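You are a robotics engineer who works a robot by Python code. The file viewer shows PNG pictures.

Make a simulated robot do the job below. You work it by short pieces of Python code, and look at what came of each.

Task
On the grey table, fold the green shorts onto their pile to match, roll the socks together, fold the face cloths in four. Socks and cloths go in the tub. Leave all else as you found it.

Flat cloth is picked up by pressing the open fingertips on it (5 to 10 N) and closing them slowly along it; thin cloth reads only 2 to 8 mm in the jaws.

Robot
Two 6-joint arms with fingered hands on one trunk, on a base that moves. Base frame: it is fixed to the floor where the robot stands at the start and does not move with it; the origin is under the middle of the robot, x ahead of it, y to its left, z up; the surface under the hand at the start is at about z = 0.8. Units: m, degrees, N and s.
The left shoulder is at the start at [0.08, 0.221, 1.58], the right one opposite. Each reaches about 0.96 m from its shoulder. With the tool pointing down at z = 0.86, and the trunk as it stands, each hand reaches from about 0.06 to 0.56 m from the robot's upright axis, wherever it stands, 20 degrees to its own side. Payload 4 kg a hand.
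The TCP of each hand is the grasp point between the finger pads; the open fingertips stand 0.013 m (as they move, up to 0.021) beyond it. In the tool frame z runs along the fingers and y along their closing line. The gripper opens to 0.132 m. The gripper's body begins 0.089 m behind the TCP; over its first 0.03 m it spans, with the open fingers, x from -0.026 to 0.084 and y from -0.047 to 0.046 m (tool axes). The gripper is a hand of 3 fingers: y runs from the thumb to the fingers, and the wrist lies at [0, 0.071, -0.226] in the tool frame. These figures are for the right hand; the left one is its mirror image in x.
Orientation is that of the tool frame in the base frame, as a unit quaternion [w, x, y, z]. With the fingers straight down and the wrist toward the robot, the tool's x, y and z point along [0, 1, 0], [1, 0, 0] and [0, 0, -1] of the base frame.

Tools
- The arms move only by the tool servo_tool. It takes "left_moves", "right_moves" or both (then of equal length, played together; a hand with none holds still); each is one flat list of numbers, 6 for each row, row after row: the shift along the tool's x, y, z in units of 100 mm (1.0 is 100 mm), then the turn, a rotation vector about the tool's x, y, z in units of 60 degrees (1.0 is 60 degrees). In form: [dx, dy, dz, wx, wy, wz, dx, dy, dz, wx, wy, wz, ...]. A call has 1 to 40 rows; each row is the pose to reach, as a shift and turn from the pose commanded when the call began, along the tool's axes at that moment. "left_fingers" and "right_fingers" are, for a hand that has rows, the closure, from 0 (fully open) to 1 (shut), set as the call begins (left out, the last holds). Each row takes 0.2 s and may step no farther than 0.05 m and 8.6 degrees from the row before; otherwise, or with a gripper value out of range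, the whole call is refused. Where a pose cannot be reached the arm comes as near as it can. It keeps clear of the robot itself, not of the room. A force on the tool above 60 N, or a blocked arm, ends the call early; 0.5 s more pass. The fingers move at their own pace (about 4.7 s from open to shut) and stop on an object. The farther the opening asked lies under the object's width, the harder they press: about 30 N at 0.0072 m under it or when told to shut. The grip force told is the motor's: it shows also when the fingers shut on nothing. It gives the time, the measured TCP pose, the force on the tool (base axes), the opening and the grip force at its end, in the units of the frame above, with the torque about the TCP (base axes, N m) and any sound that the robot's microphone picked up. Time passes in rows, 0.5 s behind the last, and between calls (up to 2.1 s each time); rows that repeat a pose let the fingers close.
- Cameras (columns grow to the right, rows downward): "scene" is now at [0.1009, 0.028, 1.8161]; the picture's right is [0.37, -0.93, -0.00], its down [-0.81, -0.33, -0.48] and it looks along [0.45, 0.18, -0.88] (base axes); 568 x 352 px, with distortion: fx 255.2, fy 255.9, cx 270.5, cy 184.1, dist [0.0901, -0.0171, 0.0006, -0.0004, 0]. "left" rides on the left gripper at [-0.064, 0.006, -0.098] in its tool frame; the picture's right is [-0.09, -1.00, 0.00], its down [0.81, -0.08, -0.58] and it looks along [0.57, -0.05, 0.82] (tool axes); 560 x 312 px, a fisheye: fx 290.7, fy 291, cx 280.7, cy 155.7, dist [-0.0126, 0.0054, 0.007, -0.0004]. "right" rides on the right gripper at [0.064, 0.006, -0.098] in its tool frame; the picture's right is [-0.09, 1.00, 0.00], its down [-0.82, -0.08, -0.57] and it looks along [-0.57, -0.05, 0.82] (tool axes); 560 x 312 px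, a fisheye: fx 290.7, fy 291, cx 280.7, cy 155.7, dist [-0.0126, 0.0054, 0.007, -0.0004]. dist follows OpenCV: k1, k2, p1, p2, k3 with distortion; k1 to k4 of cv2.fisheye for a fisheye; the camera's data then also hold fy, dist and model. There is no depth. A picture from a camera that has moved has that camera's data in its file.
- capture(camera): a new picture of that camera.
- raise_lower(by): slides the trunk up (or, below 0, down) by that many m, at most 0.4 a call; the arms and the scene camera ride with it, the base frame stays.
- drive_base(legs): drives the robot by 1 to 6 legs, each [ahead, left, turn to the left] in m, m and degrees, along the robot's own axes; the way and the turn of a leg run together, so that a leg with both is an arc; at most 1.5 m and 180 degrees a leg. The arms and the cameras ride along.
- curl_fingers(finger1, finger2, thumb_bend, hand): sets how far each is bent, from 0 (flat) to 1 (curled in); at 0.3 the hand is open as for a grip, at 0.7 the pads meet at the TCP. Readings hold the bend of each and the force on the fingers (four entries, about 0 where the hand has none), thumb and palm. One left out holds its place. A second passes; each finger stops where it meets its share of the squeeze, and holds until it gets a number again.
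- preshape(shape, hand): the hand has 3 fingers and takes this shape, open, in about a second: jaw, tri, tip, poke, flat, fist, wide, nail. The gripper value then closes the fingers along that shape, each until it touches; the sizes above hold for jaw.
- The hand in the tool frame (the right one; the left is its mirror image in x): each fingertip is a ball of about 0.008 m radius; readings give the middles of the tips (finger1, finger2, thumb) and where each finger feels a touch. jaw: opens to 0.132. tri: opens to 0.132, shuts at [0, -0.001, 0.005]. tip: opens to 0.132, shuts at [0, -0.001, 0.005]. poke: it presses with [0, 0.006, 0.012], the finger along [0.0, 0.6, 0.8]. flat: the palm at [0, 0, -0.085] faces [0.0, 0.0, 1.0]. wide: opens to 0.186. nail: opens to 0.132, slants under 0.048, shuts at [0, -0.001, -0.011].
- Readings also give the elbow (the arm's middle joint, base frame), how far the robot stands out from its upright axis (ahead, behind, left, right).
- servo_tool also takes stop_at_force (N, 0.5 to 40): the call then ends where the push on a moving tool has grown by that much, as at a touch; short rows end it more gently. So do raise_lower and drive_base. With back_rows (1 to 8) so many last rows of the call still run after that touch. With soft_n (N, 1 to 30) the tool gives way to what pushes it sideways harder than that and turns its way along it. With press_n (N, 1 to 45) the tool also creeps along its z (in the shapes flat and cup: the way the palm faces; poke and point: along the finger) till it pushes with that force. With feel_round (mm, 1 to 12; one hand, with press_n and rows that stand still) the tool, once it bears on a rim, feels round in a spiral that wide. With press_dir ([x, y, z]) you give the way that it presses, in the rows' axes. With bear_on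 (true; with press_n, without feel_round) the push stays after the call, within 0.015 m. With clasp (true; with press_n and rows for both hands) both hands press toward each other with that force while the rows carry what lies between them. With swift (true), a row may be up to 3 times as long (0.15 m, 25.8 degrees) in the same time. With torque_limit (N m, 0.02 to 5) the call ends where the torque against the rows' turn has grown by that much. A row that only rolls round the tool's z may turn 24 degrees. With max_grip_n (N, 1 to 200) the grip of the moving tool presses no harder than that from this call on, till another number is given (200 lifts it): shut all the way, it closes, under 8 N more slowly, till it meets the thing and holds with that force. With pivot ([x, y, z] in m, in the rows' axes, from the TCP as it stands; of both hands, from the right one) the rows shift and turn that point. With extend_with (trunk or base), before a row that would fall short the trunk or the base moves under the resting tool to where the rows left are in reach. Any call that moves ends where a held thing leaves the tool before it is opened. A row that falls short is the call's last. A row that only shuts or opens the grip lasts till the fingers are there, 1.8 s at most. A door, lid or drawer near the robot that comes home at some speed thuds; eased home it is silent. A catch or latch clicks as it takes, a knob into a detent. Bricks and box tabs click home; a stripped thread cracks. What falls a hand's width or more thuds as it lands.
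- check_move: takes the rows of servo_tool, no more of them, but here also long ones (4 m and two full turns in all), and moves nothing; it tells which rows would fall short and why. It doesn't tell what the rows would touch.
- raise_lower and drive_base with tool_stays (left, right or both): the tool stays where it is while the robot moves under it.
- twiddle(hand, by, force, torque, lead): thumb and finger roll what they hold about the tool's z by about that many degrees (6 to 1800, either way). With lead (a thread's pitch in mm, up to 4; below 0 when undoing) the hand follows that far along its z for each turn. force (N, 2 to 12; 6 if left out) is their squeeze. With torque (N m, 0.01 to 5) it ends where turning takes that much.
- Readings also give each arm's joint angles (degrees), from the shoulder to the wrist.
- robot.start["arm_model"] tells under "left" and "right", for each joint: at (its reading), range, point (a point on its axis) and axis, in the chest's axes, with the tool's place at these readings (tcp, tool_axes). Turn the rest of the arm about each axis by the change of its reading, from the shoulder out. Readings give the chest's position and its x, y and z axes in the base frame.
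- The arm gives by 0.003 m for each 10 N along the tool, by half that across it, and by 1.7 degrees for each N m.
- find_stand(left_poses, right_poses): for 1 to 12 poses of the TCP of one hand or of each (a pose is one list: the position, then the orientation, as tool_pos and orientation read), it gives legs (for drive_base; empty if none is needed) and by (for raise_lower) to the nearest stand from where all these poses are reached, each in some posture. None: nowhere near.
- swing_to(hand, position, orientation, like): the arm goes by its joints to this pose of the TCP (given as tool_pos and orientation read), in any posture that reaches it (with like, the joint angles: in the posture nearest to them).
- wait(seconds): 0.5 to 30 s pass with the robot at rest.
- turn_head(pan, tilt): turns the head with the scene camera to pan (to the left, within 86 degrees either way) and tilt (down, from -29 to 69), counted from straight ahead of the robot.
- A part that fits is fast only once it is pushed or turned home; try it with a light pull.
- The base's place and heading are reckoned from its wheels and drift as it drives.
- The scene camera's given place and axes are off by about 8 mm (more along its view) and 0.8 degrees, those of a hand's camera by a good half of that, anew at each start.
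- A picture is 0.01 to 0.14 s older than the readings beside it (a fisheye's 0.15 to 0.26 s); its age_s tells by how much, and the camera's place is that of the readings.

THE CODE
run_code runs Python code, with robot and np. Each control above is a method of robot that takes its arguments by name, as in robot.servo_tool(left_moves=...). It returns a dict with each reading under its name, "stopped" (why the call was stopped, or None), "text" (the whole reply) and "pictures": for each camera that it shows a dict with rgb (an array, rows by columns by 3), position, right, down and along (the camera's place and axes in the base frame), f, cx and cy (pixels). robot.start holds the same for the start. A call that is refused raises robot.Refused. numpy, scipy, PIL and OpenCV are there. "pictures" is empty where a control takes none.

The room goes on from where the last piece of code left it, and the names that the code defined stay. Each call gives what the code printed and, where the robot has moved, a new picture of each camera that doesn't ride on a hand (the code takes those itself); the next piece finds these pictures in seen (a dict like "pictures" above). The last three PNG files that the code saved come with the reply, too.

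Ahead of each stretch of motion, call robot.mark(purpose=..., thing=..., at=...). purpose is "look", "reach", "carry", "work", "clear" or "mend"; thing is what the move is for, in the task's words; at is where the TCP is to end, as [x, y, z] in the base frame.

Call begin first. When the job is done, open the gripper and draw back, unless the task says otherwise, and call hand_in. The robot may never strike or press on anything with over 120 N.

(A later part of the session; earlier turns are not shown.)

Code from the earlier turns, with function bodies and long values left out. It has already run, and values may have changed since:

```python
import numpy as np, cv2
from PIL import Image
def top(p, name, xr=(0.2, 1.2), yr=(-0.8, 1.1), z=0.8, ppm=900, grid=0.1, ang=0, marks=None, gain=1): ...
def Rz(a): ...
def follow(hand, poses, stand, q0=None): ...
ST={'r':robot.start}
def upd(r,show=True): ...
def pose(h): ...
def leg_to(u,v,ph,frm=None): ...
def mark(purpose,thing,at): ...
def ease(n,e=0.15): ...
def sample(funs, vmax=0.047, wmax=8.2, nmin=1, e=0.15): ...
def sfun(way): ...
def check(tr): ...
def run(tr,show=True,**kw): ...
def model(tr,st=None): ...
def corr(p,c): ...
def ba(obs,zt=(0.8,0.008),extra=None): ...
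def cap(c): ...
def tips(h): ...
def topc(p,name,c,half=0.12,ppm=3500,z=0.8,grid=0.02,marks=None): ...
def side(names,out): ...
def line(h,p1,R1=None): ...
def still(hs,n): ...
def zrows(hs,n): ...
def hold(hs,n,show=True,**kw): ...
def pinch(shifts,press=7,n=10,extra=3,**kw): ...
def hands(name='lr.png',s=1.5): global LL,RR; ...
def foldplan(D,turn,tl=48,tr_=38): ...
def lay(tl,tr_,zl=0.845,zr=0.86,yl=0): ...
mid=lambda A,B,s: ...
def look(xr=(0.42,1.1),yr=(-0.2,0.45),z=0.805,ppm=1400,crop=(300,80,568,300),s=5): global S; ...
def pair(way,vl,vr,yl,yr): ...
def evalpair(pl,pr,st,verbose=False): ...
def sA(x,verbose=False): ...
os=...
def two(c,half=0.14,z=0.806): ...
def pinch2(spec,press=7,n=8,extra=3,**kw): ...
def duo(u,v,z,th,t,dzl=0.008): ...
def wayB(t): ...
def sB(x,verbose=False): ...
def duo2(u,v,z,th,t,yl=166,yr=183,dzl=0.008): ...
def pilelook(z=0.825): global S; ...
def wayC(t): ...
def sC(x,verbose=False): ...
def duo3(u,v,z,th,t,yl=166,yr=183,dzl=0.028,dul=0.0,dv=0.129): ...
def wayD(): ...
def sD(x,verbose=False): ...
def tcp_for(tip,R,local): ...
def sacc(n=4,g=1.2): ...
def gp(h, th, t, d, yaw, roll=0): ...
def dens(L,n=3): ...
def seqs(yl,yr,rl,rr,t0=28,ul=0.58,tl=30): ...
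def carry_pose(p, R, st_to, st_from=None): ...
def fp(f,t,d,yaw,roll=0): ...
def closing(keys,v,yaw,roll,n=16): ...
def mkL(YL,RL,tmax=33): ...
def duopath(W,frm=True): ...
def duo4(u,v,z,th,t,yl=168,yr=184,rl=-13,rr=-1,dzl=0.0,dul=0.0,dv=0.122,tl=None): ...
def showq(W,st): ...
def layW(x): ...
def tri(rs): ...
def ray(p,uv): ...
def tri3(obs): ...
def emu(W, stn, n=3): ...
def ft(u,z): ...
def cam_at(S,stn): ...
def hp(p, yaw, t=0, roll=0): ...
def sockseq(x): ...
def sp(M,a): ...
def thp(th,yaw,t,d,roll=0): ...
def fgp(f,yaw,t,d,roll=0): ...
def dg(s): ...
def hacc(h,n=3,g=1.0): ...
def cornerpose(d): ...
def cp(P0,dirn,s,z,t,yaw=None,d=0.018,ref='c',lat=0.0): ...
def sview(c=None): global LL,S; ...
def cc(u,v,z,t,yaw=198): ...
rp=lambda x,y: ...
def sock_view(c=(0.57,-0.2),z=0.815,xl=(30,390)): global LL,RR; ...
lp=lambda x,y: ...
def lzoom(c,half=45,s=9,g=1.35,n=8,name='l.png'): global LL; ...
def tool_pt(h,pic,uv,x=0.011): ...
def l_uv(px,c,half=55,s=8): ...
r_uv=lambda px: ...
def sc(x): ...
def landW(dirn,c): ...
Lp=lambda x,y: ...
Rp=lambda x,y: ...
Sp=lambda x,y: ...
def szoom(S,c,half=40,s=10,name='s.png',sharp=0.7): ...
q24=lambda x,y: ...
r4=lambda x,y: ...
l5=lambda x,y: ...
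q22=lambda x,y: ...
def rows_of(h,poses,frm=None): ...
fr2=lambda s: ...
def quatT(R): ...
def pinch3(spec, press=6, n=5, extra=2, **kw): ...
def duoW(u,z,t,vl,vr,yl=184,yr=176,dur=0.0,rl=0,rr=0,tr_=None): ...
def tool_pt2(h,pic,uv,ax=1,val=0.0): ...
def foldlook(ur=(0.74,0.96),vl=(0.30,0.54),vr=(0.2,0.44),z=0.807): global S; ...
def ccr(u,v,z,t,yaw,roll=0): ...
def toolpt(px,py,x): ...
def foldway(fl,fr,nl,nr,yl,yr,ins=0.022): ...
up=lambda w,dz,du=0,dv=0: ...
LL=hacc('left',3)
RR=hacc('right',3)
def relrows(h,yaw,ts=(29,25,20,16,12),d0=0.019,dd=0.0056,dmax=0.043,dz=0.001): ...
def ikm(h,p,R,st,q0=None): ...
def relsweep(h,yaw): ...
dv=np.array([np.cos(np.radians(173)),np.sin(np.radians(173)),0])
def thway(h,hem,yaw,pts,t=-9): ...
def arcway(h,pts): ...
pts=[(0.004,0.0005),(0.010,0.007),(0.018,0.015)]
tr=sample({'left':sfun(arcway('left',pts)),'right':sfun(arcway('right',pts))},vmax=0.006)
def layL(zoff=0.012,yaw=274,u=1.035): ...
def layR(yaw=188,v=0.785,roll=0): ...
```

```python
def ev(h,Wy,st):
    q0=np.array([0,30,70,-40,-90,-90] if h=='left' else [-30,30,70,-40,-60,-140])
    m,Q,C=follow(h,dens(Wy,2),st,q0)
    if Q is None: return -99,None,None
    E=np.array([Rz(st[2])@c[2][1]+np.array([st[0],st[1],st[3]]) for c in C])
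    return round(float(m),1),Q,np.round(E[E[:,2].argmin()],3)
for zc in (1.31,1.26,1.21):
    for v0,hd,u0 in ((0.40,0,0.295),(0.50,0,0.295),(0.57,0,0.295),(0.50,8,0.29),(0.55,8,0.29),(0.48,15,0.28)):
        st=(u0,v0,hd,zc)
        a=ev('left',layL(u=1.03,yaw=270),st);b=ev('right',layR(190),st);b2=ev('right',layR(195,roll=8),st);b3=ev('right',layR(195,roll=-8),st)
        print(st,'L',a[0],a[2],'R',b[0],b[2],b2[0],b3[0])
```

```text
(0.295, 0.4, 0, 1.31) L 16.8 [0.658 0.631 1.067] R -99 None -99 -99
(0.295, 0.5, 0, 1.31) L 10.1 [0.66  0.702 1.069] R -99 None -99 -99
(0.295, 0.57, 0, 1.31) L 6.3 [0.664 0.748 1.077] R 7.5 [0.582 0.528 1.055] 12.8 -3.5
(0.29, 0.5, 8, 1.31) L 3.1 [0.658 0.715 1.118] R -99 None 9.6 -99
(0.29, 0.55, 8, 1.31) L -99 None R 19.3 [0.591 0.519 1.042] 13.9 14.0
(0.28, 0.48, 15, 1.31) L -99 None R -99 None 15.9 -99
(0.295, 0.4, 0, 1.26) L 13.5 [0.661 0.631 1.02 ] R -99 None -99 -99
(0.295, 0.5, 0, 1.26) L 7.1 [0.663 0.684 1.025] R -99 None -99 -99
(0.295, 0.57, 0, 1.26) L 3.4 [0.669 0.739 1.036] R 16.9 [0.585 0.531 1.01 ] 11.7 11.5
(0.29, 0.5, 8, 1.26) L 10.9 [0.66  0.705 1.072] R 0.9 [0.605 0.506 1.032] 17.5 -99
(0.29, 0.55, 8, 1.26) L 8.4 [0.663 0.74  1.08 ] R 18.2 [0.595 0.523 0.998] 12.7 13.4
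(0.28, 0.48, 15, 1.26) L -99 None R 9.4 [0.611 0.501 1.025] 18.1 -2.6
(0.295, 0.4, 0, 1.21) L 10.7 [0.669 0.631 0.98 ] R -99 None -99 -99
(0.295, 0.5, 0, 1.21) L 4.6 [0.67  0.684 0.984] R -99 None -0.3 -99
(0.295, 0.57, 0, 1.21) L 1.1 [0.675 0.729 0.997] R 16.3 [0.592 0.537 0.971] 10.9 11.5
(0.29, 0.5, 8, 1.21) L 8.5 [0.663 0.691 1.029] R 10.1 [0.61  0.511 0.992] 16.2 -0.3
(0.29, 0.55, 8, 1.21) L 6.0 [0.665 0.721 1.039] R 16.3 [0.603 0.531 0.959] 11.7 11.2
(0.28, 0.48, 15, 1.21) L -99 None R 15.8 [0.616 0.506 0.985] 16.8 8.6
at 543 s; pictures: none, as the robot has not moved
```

```python
gR=hp((0.836,-0.4375,0.8158),82,0);gL=hp((0.874,-0.165,0.8158),267,0)
pl,Rl=pose('left');pr,Rr=pose('right')
fl_=sfun([(pl,Rl),hp((0.83,-0.30,0.875),190,-7),hp((0.855,-0.20,0.885),212,-6),hp((0.872,-0.135,0.87),236,-6)])
fr_=sfun([(pr,Rr),hp((0.795,-0.51,0.865),148,-6),hp((0.822,-0.47,0.862),112,-2),up(gR,0.025)])
tr=sample({'left':fl_,'right':fr_},vmax=0.04);model(tr)
c=check(tr);ok='every row' in c['text'];print(ok)
if ok:
    mark('reach','teal face cloth',gR[0])
    r=run(tr,left_fingers=0.72,right_fingers=0.72)
    hands(s=1.6)
    top(LL,'a.png',xr=(0.74,0.98),yr=(-0.32,-0.0),z=0.808,ppm=2400,grid=0.02,marks=tips('left'));top(RR,'b.png',xr=(0.74,0.98),yr=(-0.60,-0.28),z=0.808,ppm=2400,grid=0.02,marks=tips('right'));side(['a.png','b.png'],'ab.png');os.remove('a.png');os.remove('b.png')
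    print(tips('right'))
```

```text
left 12 margin 24.5 (array([ -32.,   14.,   86.,  -31.,  -90., -145.]), array([ -11.,   17.,   94.,  -18.,  -77., -118.])) zmin 0.853
right 12 margin 1.5 (array([ -18.,    1.,   80.,  -40., -113., -159.]), array([ -3.,  19., 107., -11., -77., -75.])) zmin 0.841
armdist 0.06
check: every row is in reach
left fingertips at the last pose, as now bent (base frame): [[0.857, 0.01, 0.869], [0.879, 0.001, 0.869], [0.897, 0.077, 0.862]]
right fingertips at the last pose, as now bent (base frame): [[0.892, -0.226, 0.836], [0.916, -0.225, 0.836], [0.909, -0.3, 0.837]]
True
t 547.0 stopped None stand [ 0.295  -0.3036  0.1     1.3951]
left p [0.8732, -0.1355, 0.8698] z [-0.05 -0.08 -1.  ] yaw -124.2 F [0.8, -1.9, 0.0] w 0.0365 g 0.0 ff [0.0, 0.1, 0.0, 0.0, 0.0, 0.1] q [ -11   16   90  -31  -90 -118]
right p [0.8362, -0.4372, 0.8411] z [-0.01 -0.   -1.  ] yaw 82.1 F [0.2, -0.6, 0.4] w 0.0363 g 0.1 ff [0.0, 0.0, 0.1, 0.0, 0.0, 0.0] q [ -18   18   81  -39 -114  -75]
12 rows; ["left joints allow a turn about the tool's z of: [50.0, -40.0]", "right joints allow a turn about the tool's z of: [0.0, -100.0]"]
[[ 0.8284 -0.41    0.8356]
 [ 0.8518 -0.4134  0.8357]
 [ 0.8319 -0.4653  0.8373]]
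at 547 s; pictures: scene, lr.png, ab.png
```

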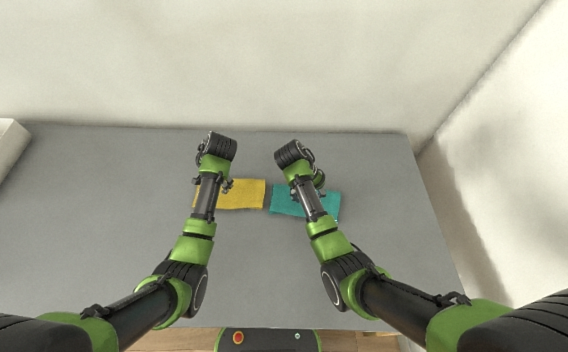

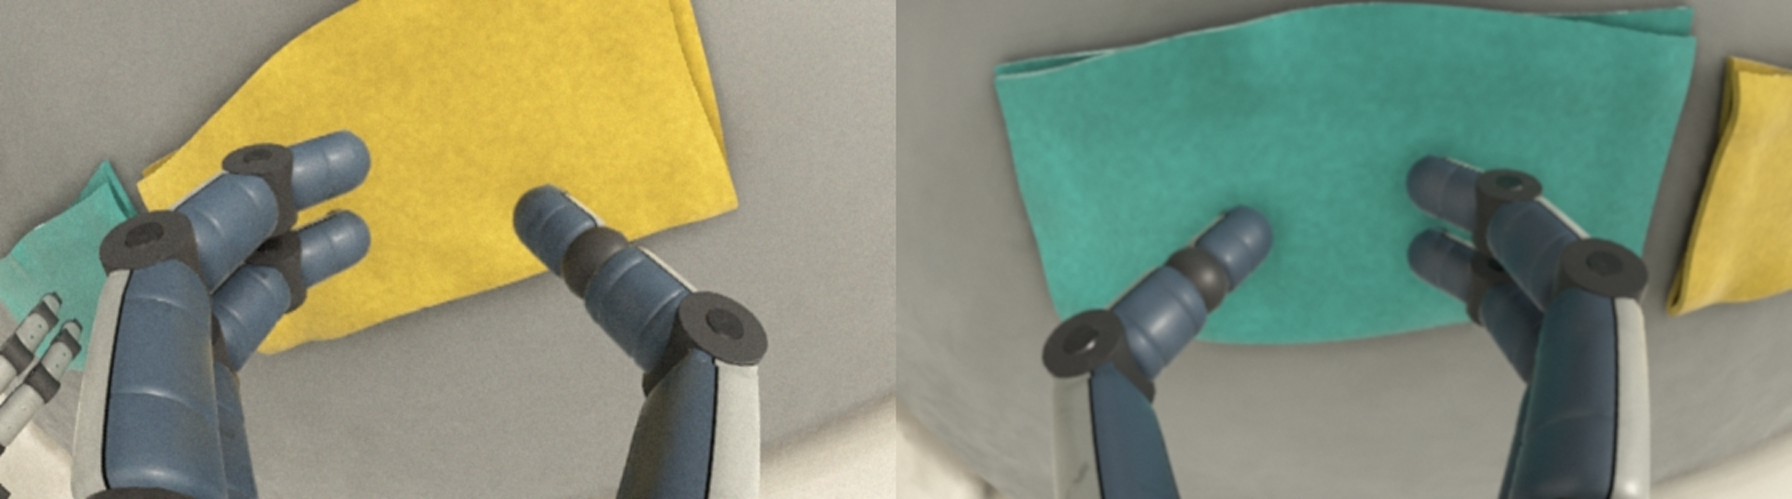

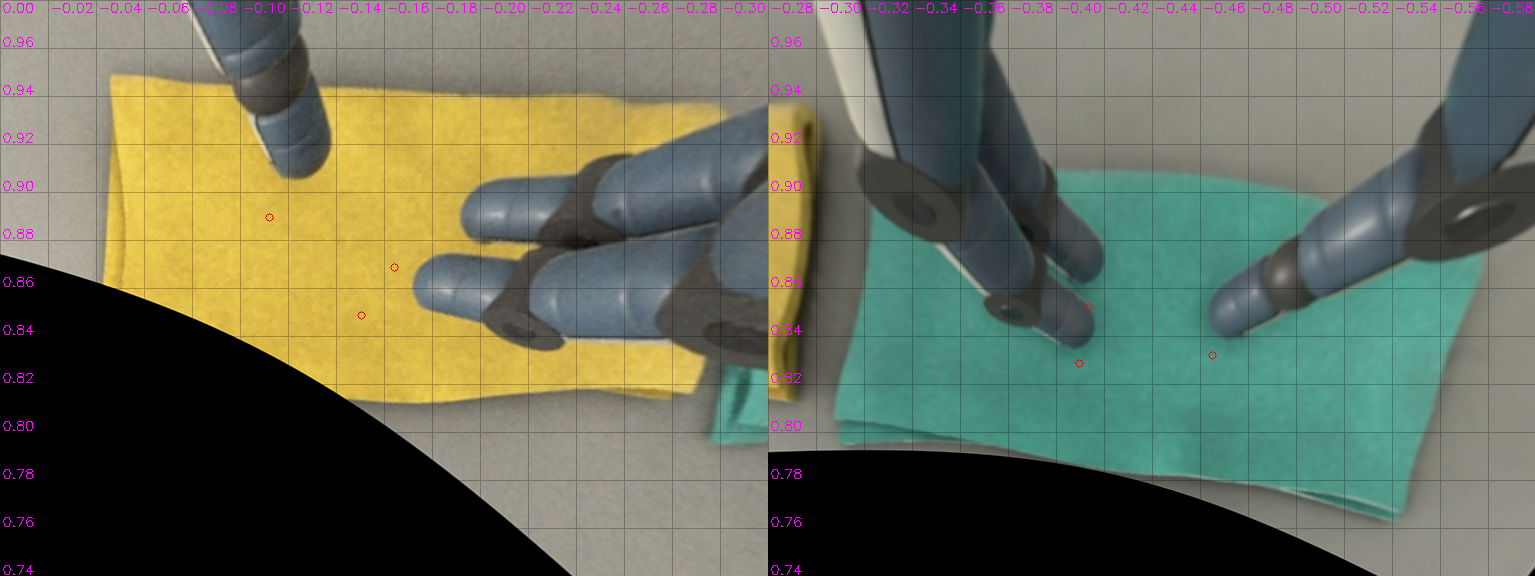

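```python
gR=hp((0.839,-0.439,0.8175),82,0)
tr=sample({'right':line('right',*gR)},vmax=0.012)
mark('reach','teal face cloth',gR[0])
r=run(tr)
print(tips('right'))
mark('work','teal face cloth',gR[0])
r=pinch3({'right':(0,0.0008)},press=7,n=7,extra=1,max_grip_n=14)
print(tips('right'))
RR=hacc('right',3,1.0)
Image.fromarray(cv2.resize(RR['rgb'],None,fx=2.4,fy=2.4,interpolation=cv2.INTER_CUBIC)).save('r.png')
```

```text
t 547.9 stopped None stand [ 0.295  -0.3036  0.1     1.3952]
left p [0.8725, -0.1354, 0.87] z [-0.05 -0.09 -1.  ] yaw -124.2 F [0.5, -1.3, 0.2] w 0.0365 g 0.1 ff [0.0, 0.1, 0.0, 0.1, 0.0, 0.0] q [ -11   16   90  -31  -90 -118]
right p [0.8383, -0.4391, 0.8197] z [ 0. -0. -1.] yaw 82.1 F [-0.5, 0.2, 6.0] w 0.0365 g 0.0 ff [0.0, 0.1, 0.0, 0.0, 0.0, 0.1] q [ -18   18   78  -38 -111  -73]
2 rows; ["right joints allow a turn about the tool's z of: [10.0, -100.0]"]
[[ 0.83   -0.4119  0.8151]
 [ 0.8539 -0.4154  0.8144]
 [ 0.834  -0.4672  0.8158]]
t 551.4 stopped None stand [ 0.295  -0.3036  0.1     1.3951]
left p [0.8731, -0.1353, 0.8699] z [-0.05 -0.09 -1.  ] yaw -124.2 F [0.6, -1.4, 0.5] w 0.0365 g 0.0 ff [0.1, 0.1, 0.1, 0.0, 0.0, 0.0] q [ -11   16   90  -31  -90 -118]
right p [0.8394, -0.4391, 0.8198] z [ 0.01  0.   -1.  ] yaw 82.1 F [0.5, 1.5, 6.5] w 0.0057 g 13.8 ff [0.0, 0.0, 0.0, 0.0, 0.0, 0.0] q [ -18   18   78  -38 -111  -73]
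[[ 0.8293 -0.4274  0.8143]
 [ 0.8528 -0.4306  0.8142]
 [ 0.8375 -0.4497  0.8162]]
at 551 s; pictures: scene, r.png
```

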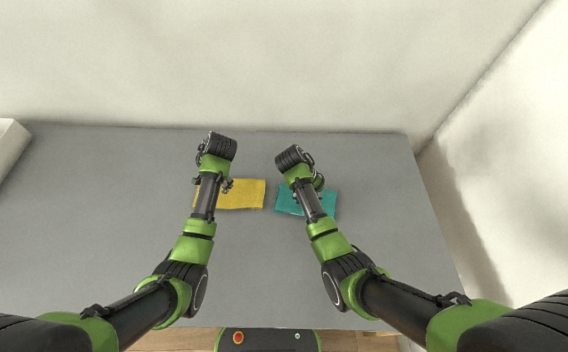

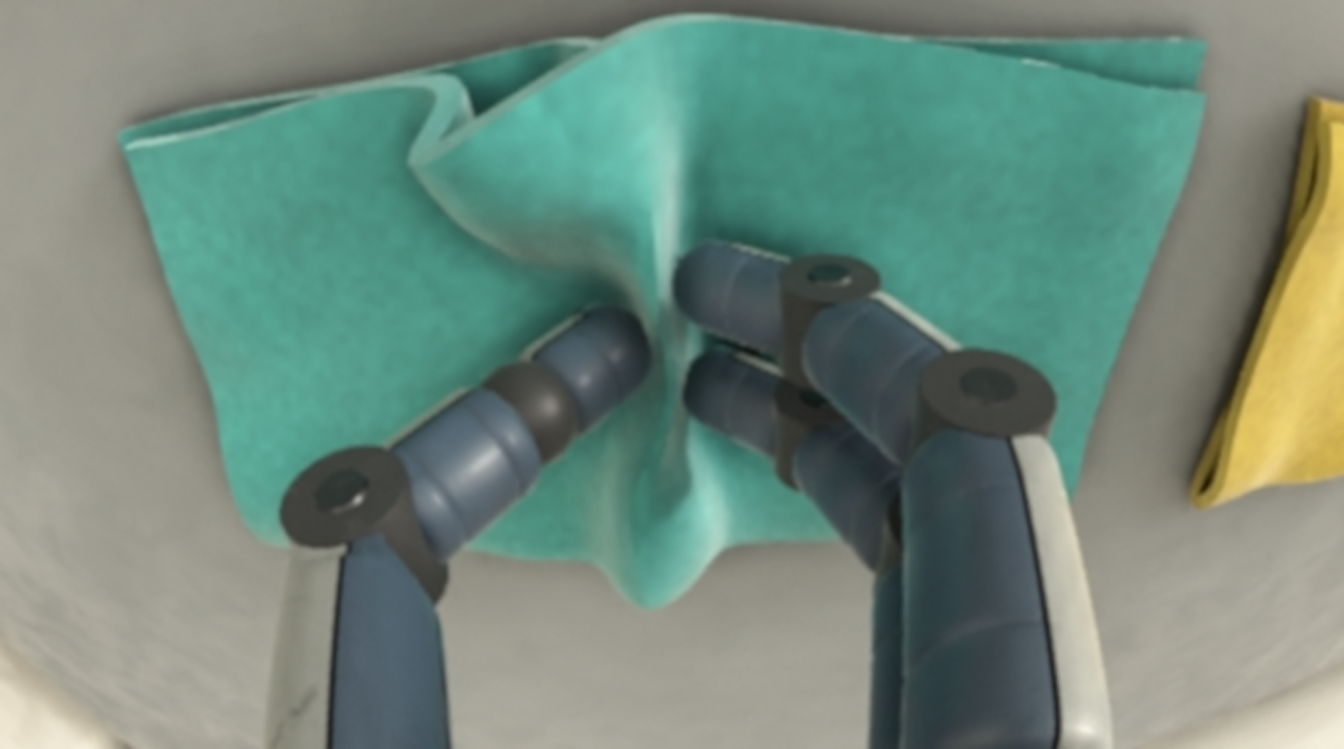

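```python
gL=hp((0.873,-0.169,0.8175),267,0)
fr_=sfun([pose('right'),hp((0.842,-0.440,0.85),88,1),hp((0.850,-0.444,0.885),99,2),hp((0.862,-0.452,0.925),113,2),hp((0.875,-0.465,0.97),132,1)])
fl_=sfun([pose('left'),hp((0.8725,-0.140,0.868),240,-5),hp((0.873,-0.152,0.858),250,-3),hp((0.873,-0.163,0.848),260,-1),up(gL,0.022)])
tr=sample({'left':fl_,'right':fr_},vmax=0.018);model(tr)
c=check(tr);ok='every row' in c['text'];print(ok)
if ok:
    mark('work','teal face cloth',tr['right'][-1][0])
    r=run(tr)
    hands(s=1.6)
    S=sacc(6,1.15)
    szoom(S,(0.87,-0.42,0.9),half=45,s=9)
    print(tips('left'))
```

```text
left 10 margin 10.7 (array([ -17.,   17.,   74.,  -40., -104., -116.]), array([-11.,  23.,  89., -32., -91., -83.])) zmin 0.839
right 10 margin 4.0 (array([ -19.,   18.,   78.,  -44., -111., -130.]), array([-14.,  19., 102., -36., -97., -75.])) zmin 0.83
armdist 0.05
check: every row is in reach
left fingertips at the last pose, as now bent (base frame): [[0.881, -0.019, 0.835], [0.905, -0.016, 0.835], [0.885, 0.036, 0.836]]
right fingertips at the last pose, as now bent (base frame): [[0.934, -0.285, 0.962], [0.949, -0.266, 0.961], [0.958, -0.288, 0.964]]
True
t 554.6 stopped None stand [ 0.295  -0.3036  0.1     1.3951]
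left p [0.8729, -0.1698, 0.8395] z [-0.01  0.   -1.  ] yaw -93.1 F [0.7, -0.7, 1.7] w 0.0365 g 0.0 ff [0.1, 0.1, 0.0, 0.0, 0.1, 0.0] q [ -18   22   76  -40 -105  -84]
right p [0.8739, -0.465, 0.9663] z [ 0.01 -0.01 -1.  ] yaw 132.0 F [-0.3, -0.4, -0.2] w 0.005 g 13.9 ff [0.1, 0.0, 0.1, 0.0, 0.0, 0.0] q [ -14   17  104  -36  -97 -130]
10 rows; ["left joints allow a turn about the tool's z of: [90.0, -20.0]", "right joints allow a turn about the tool's z of: [30.0, -40.0]"]
[[ 0.8595 -0.1951  0.8345]
 [ 0.8835 -0.1965  0.8343]
 [ 0.8746 -0.1411  0.8353]]
at 556 s; pictures: scene, lr.png, s.png
```

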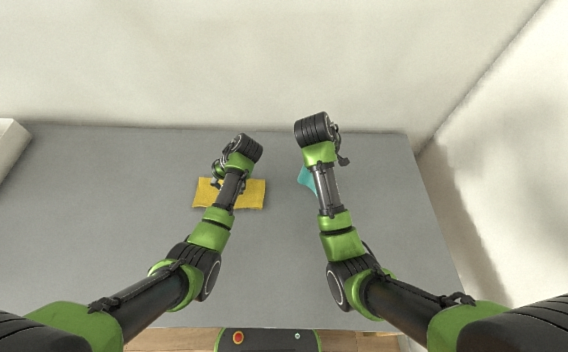

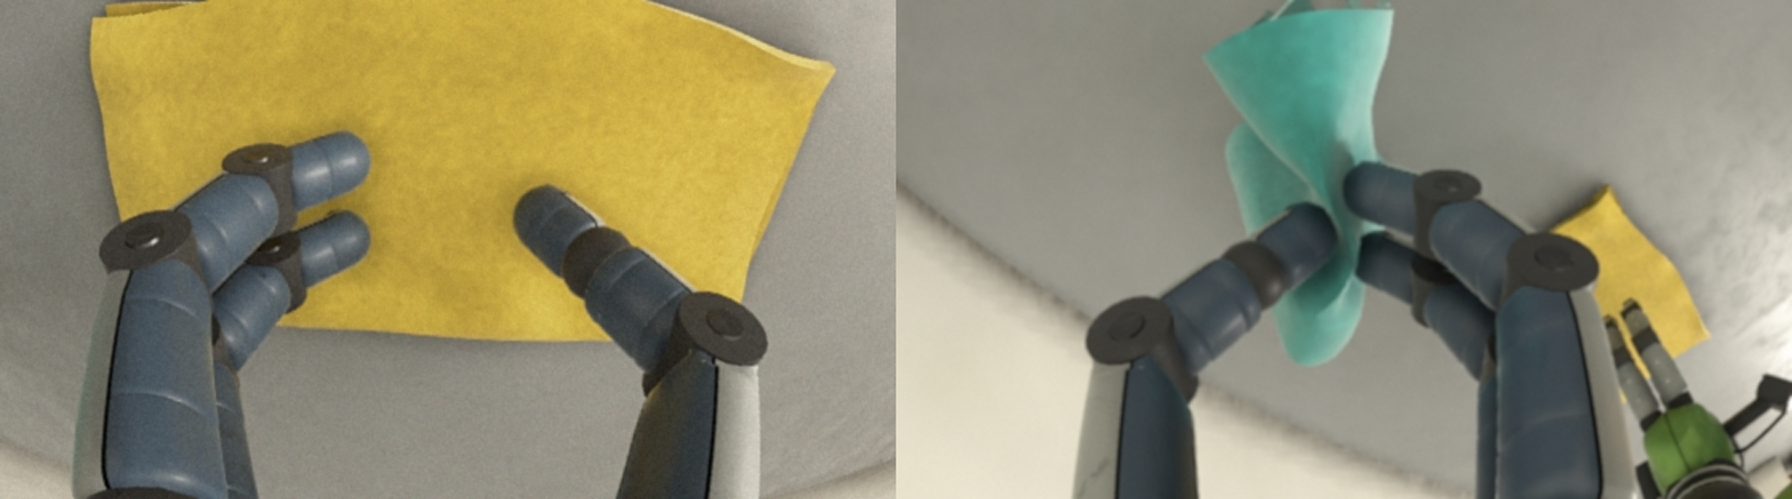

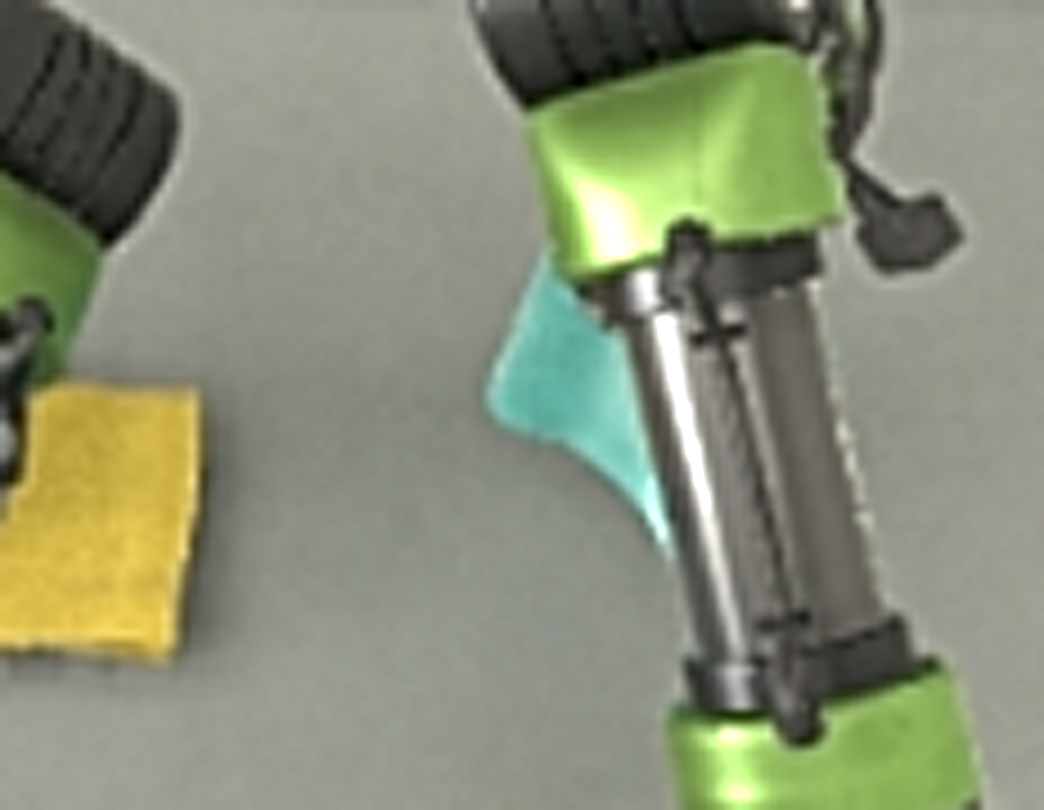

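```python
tr=sample({'left':line('left',*gL)},vmax=0.012)
mark('reach','yellow face cloth',gL[0])
r=run(tr)
print(tips('left'))
mark('work','yellow face cloth',gL[0])
r=pinch3({'left':(0,0.0008)},press=7,n=7,extra=1,max_grip_n=14)
print(tips('left'))
LL=hacc('left',3,1.0)
Image.fromarray(cv2.resize(LL['rgb'],None,fx=2.4,fy=2.4,interpolation=cv2.INTER_CUBIC)).save('l.png')
```

```text
t 556.5 stopped None stand [ 0.295  -0.3036  0.1     1.3952]
left p [0.873, -0.1692, 0.8195] z [ 0.   -0.01 -1.  ] yaw -93.1 F [1.0, -0.2, 5.5] w 0.0368 g 0.1 ff [0.1, 0.1, 0.0, 0.1, 0.0, 0.0] q [ -18   22   73  -39 -102  -82]
right p [0.8734, -0.465, 0.9666] z [ 0.01 -0.01 -1.  ] yaw 132.0 F [0.0, -0.3, -0.2] w 0.005 g 14.1 ff [0.0, 0.1, 0.0, 0.0, 0.1, 0.1] q [ -14   17  104  -36  -97 -130]
2 rows; ["left joints allow a turn about the tool's z of: [90.0, -20.0]"]
[[ 0.8597 -0.1946  0.8146]
 [ 0.8836 -0.196   0.8147]
 [ 0.8748 -0.1405  0.815 ]]
t 560.0 stopped None stand [ 0.295  -0.3036  0.1     1.3951]
left p [0.8733, -0.1697, 0.8189] z [ 0.   -0.01 -1.  ] yaw -93.1 F [-0.4, -1.6, 6.7] w 0.0071 g 13.6 ff [0.0, 0.0, 0.0, 0.1, 0.0, 0.0] q [ -18   22   72  -39 -102  -81]
right p [0.8736, -0.465, 0.9664] z [ 0.01 -0.01 -1.  ] yaw 132.0 F [0.2, -0.1, -0.4] w 0.005 g 13.5 ff [0.0, 0.1, 0.0, 0.1, 0.0, 0.0] q [ -14   17  104  -36  -97 -130]
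[[ 0.8609 -0.1792  0.8147]
 [ 0.8852 -0.1804  0.8139]
 [ 0.8742 -0.1603  0.8158]]
at 560 s; pictures: scene, l.png
```

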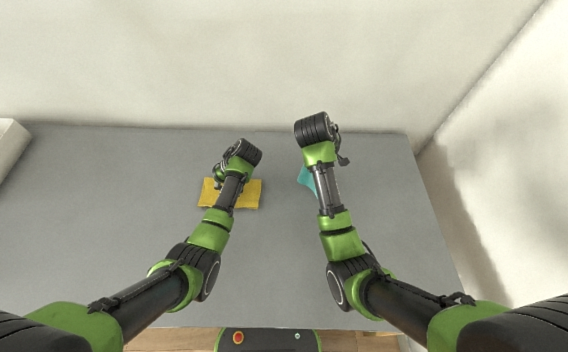

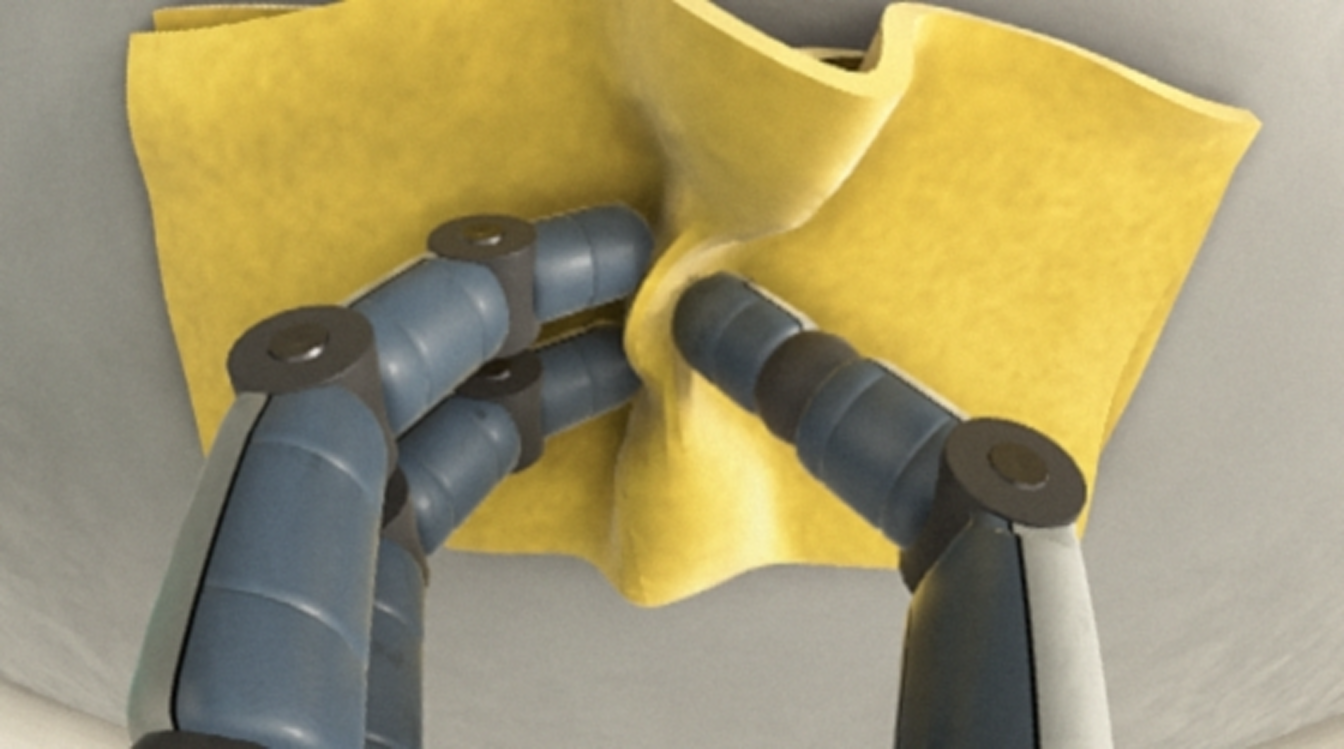

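```python
STUB=(0.295,0.57,0,1.395)
cl=carry_pose(*ccr(1.0,0.80,1.08,12,270,-7),STUB);cr=carry_pose(*ccr(0.91,0.41,1.11,12,172,0),STUB)
print(cl[0],cr[0])
fl_=sfun([pose('left'),hp((0.876,-0.168,0.86),266,1,-1),hp((0.89,-0.16,0.915),264,4,-3),hp((0.94,-0.125,0.99),266,8,-6),cl])
fr_=sfun([pose('right'),hp((0.878,-0.465,0.985),138,2),hp((0.885,-0.465,1.015),147,4),hp((0.897,-0.464,1.06),160,8),cr])
tr=sample({'left':fl_,'right':fr_},vmax=0.026);model(tr)
c=check(tr);ok='every row' in c['text'];print(ok)
if ok:
    mark('carry','yellow face cloth',cl[0])
    r=run(tr)
    hands(s=1.6)
    S=sacc(6,1.15)
    szoom(S,(0.95,-0.27,1.0),half=80,s=6)
```

```text
[ 0.999  -0.0733  1.0844] [ 0.9093 -0.4624  1.1144]
left 13 margin 5.4 (array([ -18.,   22.,   73.,  -57., -110., -103.]), array([ -10.,   45.,   84.,  -40., -103.,  -83.])) zmin 0.832
right 13 margin 3.1 (array([ -14.,   18.,  103.,  -35.,  -96., -169.]), array([ -11.,   25.,  118.,  -14.,  -91., -132.])) zmin 0.972
armdist 0.097
check: every row is in reach
left fingertips at the last pose, as now bent (base frame): [[0.983, 0.117, 1.075], [1.007, 0.121, 1.077], [0.991, 0.138, 1.081]]
right fingertips at the last pose, as now bent (base frame): [[0.977, -0.285, 1.109], [0.975, -0.261, 1.107], [0.994, -0.272, 1.114]]
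True
t 563.3 stopped None stand [ 0.295  -0.3036  0.1     1.3951]
left p [0.9984, -0.0728, 1.0823] z [ 0.12  0.21 -0.97] yaw -89.8 F [1.1, -2.1, 0.1] w 0.0067 g 13.6 ff [0.1, 0.1, 0.1, 0.1, 0.1, 0.1] q [ -10   44   76  -58 -110 -104]
right p [0.9105, -0.4624, 1.1148] z [ 0.2  -0.03 -0.98] yaw 172.2 F [0.0, -1.2, -0.8] w 0.0046 g 14.2 ff [0.1, 0.1, 0.1, 0.1, 0.0, 0.0] q [ -10   25  119  -14  -93 -169]
13 rows; ["left joints allow a turn about the tool's z of: [70.0, -10.0]", "right joints allow a turn about the tool's z of: [60.0, 0.0]"]
at 565 s; pictures: scene, lr.png, s.png
```

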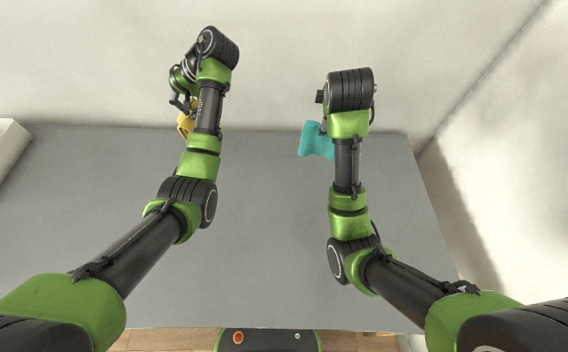

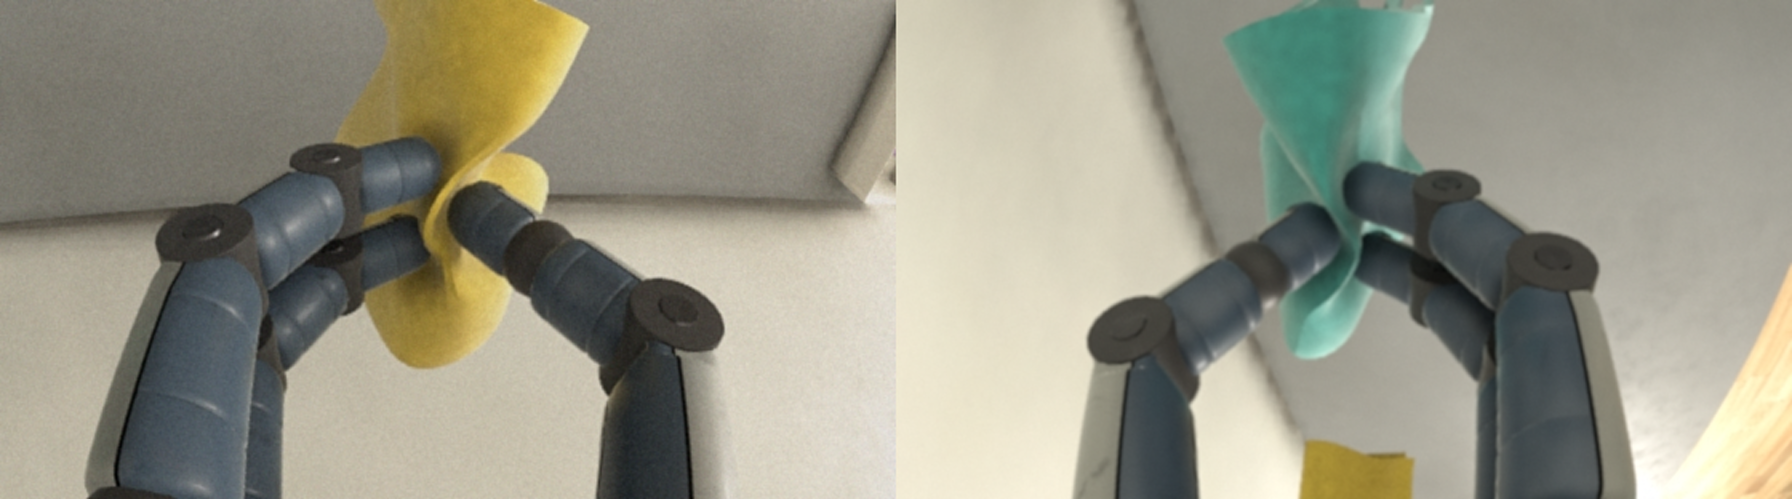

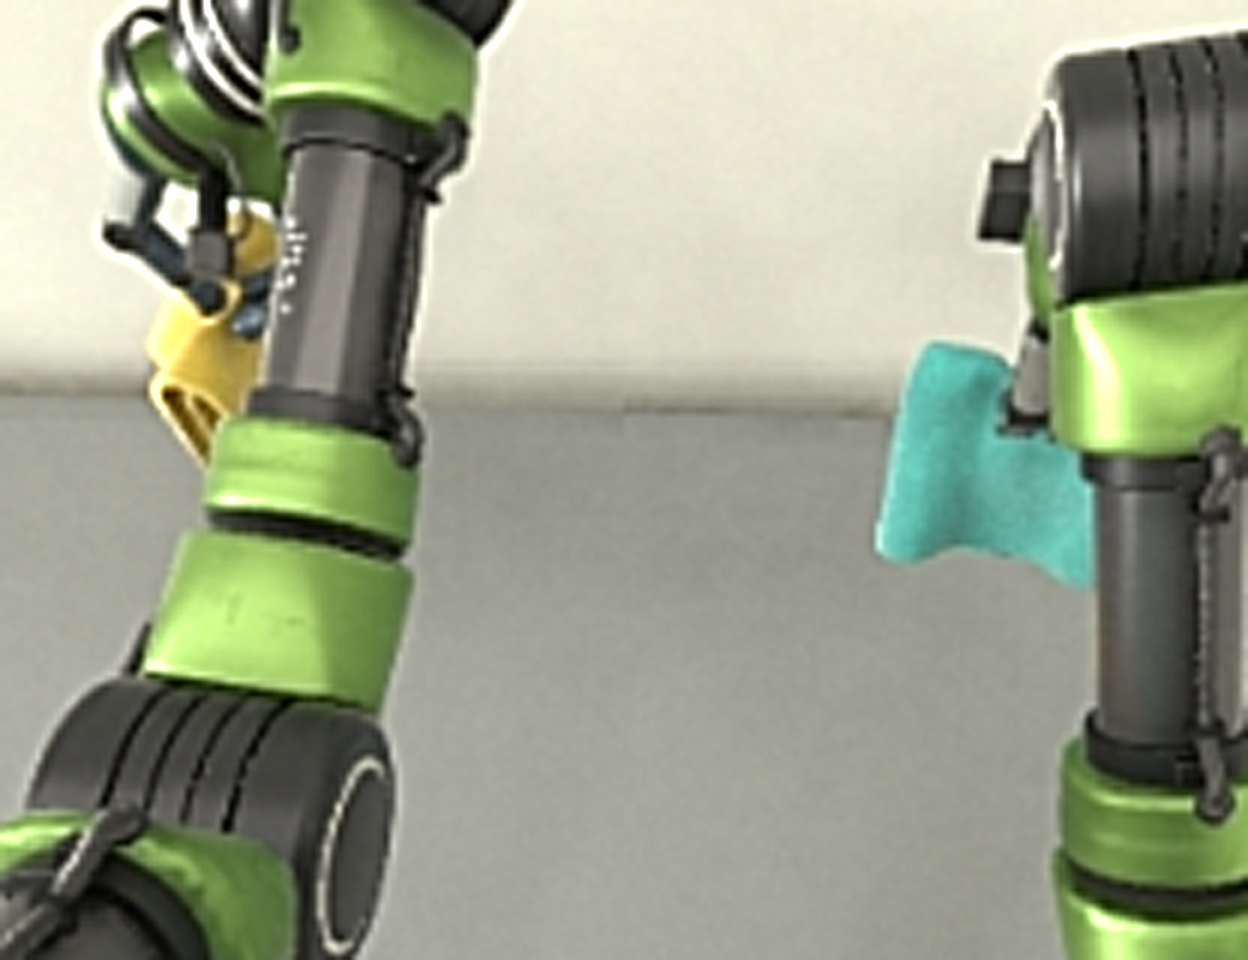

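```python
leg=leg_to(0.295,0.565,0.0);print(leg)
mark('carry','yellow face cloth',(1.0,0.80,1.08))
r=robot.drive_base(legs=[leg]);upd(r)
print([l for l in r['text'].split('\n') if not l.startswith(('left_','right_'))])
S=sacc(6,1.15)
hands(s=1.6)
top(S,'t.png',xr=(0.80,1.22),yr=(0.58,0.98),z=0.885,ppm=2200,grid=0.02)
szoom(S,(1.0,0.78,0.9),half=60,s=7)
```

```text
[0.0007654518604697267, 0.8686068298705372, -0.09999999999999964]
t 569.7 stopped None stand [ 0.3008  0.5596 -0.9     1.3951]
left p [1.0114, 0.7771, 1.0824] z [ 0.13  0.21 -0.97] yaw -91.1 F [1.6, -2.3, 0.6] w 0.0067 g 14.0 ff [0.0, 0.0, 0.1, 0.1, 0.1, 0.0] q [ -10   44   76  -58 -110 -104]
right p [0.9133, 0.3896, 1.114] z [ 0.2  -0.03 -0.98] yaw 170.7 F [0.2, -0.4, -0.6] w 0.0046 g 14.0 ff [0.0, 0.0, 0.1, 0.0, 0.0, 0.0] q [ -10   24  119  -15  -93 -169]
['t: 569.7', 'trunk travel left (down, up): [-0.648, 0.192]', 'robot x, y, heading: [0.1832, 0.6083, 10.6]', 'stands out: [0.74, 0.29, 0.3, 0.31]', 'chest position: [0.1882, 0.611, 1.3951]', 'chest axes: [[0.9836, 0.1802, -0.0034], [-0.1802, 0.9836, 0.0009], [0.0035, -0.0002, 1.0]]', 'head pan, tilt: [-0.1, 58.0]']
at 571 s; pictures: scene, lr.png, t.png, s.png
```

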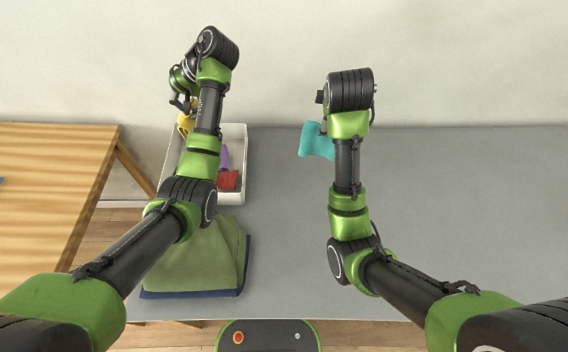

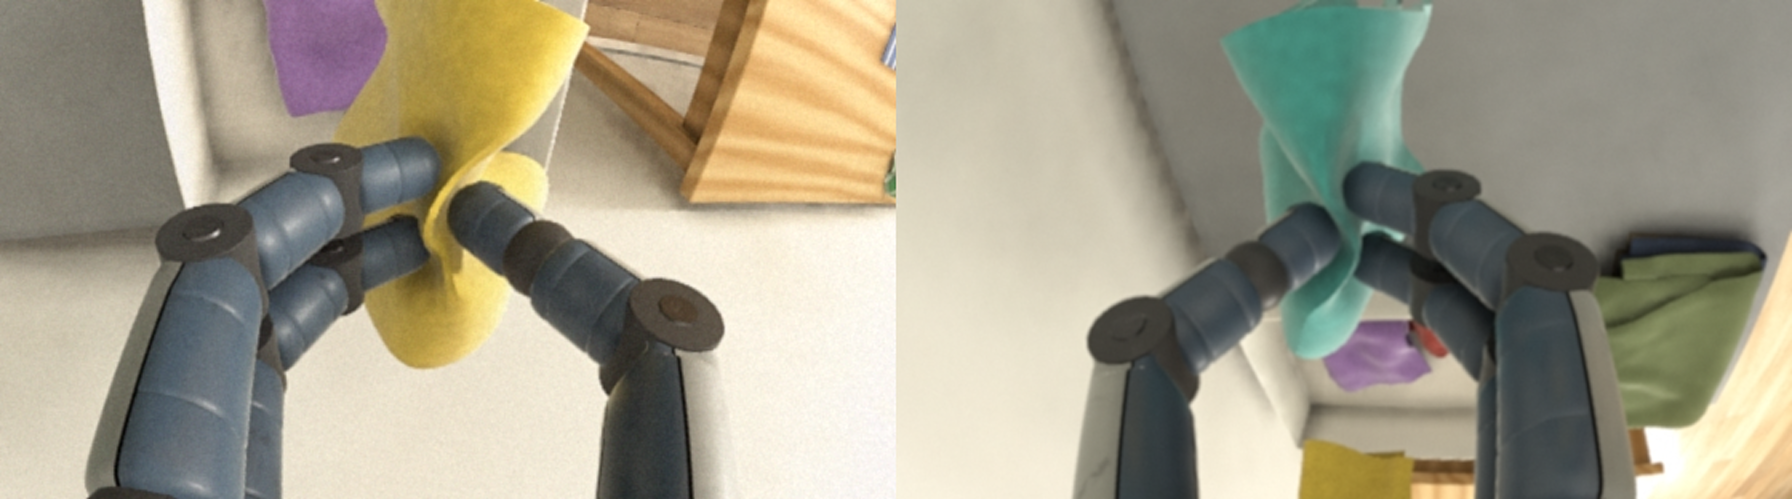

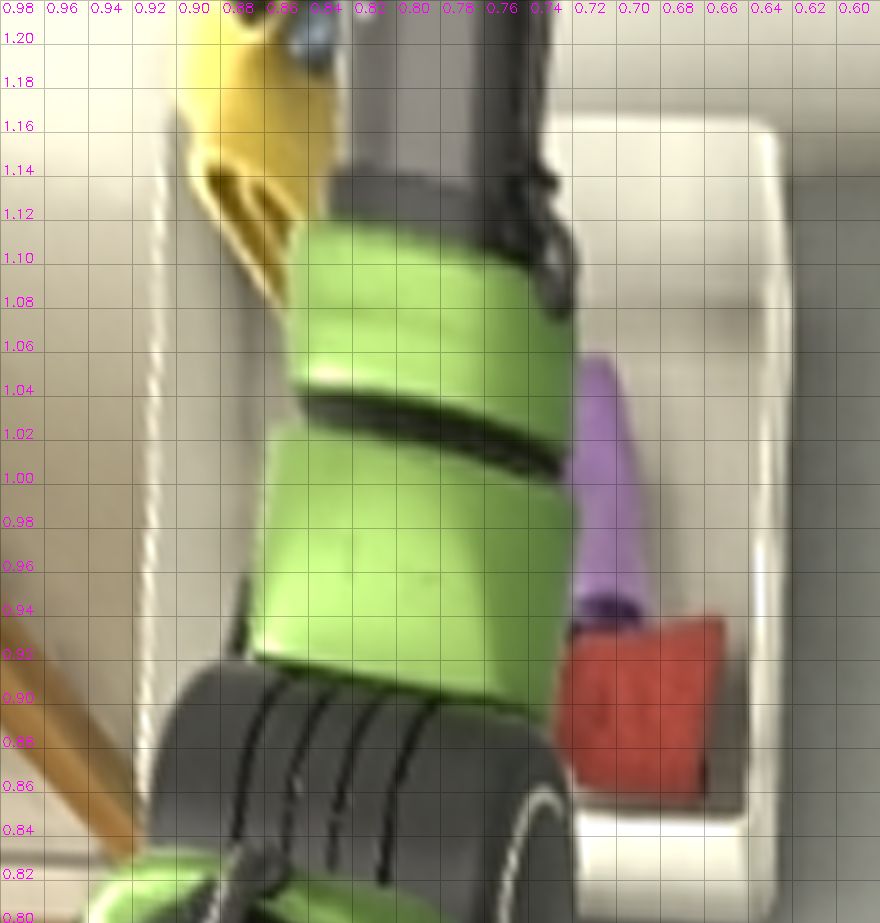

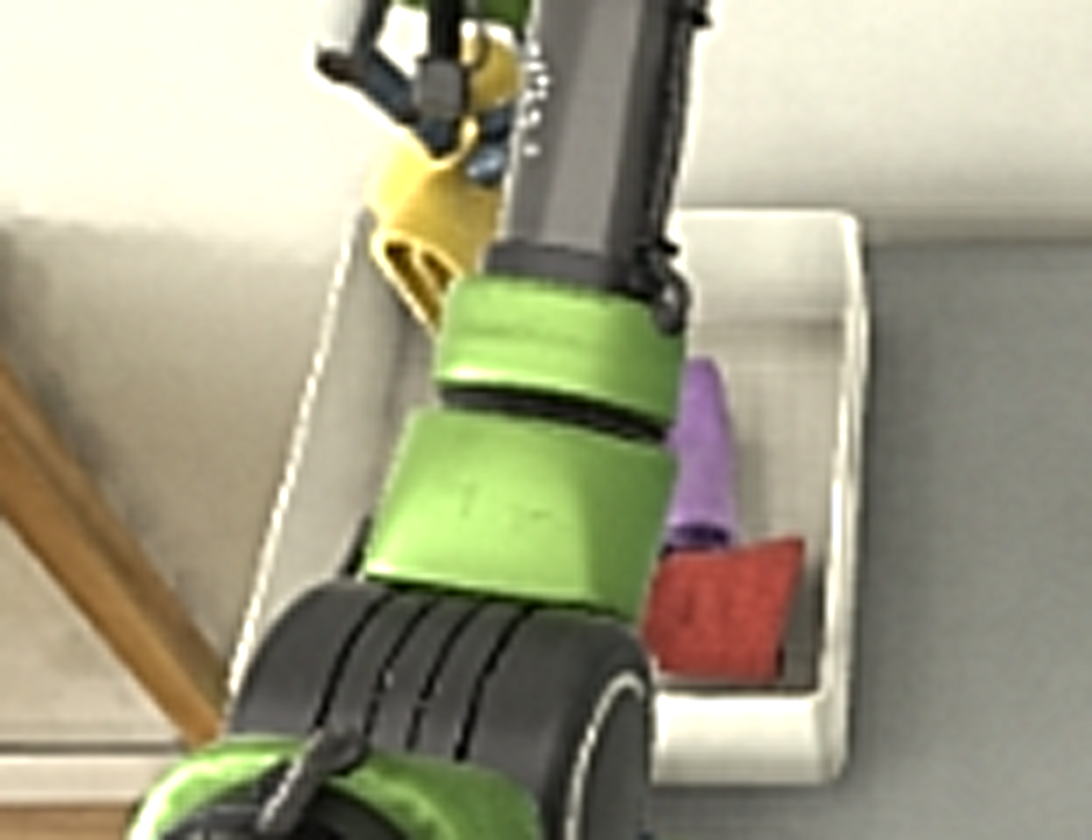

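```python
RR=hacc('right',4,1.1);LL=hacc('left',4,1.0)
def onv(P,px,v):
    d=ray(P,[px])[0];o=np.array(P['position']);return np.round(o+d*(v-o[1])/d[1],3)
for q in ((1306,440),(1360,455),(1413,456),(1300,498),(1412,498)):
    print(q,onv(RR,[q[0]/1.6-560,q[1]/1.6],0.765),onv(RR,[q[0]/1.6-560,q[1]/1.6],0.80))
top(LL,'a.png',xr=(0.94,1.2),yr=(0.62,0.94),z=0.82,ppm=2400,grid=0.02)
Image.fromarray(cv2.resize(RR['rgb'][170:312,200:420],None,fx=5,fy=5,interpolation=cv2.INTER_CUBIC)).save('r.png')
st=(0.3008,0.5596,-0.9,1.295)
for yaw in (270,276):
    a=ev('left',layL(u=1.035,yaw=yaw)[1:],st);print(yaw,a[0],np.round(a[1].min(0)),np.round(a[1].max(0)))
for zc in (1.295,1.275):
  for yaw,roll in ((188,0),(192,5),(195,0)):
    b=ev('right',layR(yaw,roll=roll),(0.3008,0.5596,-0.9,zc));print(zc,yaw,roll,b[0],None if b[1] is None else (np.round(b[1].min(0)),np.round(b[1].max(0))))
```

```text
(1306, 440) [1.09  0.765 0.949] [1.107 0.8   0.928]
(1360, 455) [1.022 0.765 0.965] [1.034 0.8   0.945]
(1413, 456) [0.964 0.765 0.964] [0.971 0.8   0.944]
(1300, 498) [1.076 0.765 1.024] [1.092 0.8   1.009]
(1412, 498) [0.958 0.765 1.014] [0.965 0.8   0.998]
270 11.4 [ -11.   45.   50.  -64. -104. -102.] [ -6.  48.  66. -45. -98. -83.]
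276 7.7 [ -11.   49.   43.  -64. -107.  -97.] [  -6.   51.   60.  -45. -101.  -77.]
1.295 188 0 2.6 (array([ -43.,   44.,   25.,  -52.,  -62., -148.]), array([ -39.,   65.,   56.,  -29.,  -36., -122.]))
1.295 192 5 15.2 (array([ -40.,   41.,   37.,  -35.,  -61., -154.]), array([ -37.,   58.,   61.,  -19.,  -33., -138.]))
1.295 195 0 12.0 (array([ -41.,   42.,   34.,  -38.,  -61., -157.]), array([ -37.,   60.,   59.,  -21.,  -33., -138.]))
1.275 188 0 8.0 (array([ -43.,   44.,   30.,  -48.,  -64., -149.]), array([ -39.,   64.,   58.,  -28.,  -39., -127.]))
1.275 192 5 17.1 (array([ -40.,   41.,   40.,  -32.,  -63., -155.]), array([ -37.,   60.,   64.,  -19.,  -36., -141.]))
1.275 195 0 14.2 (array([ -41.,   42.,   38.,  -35.,  -63., -158.]), array([ -37.,   61.,   62.,  -21.,  -36., -142.]))
at 571 s; pictures: a.png, r.png
```

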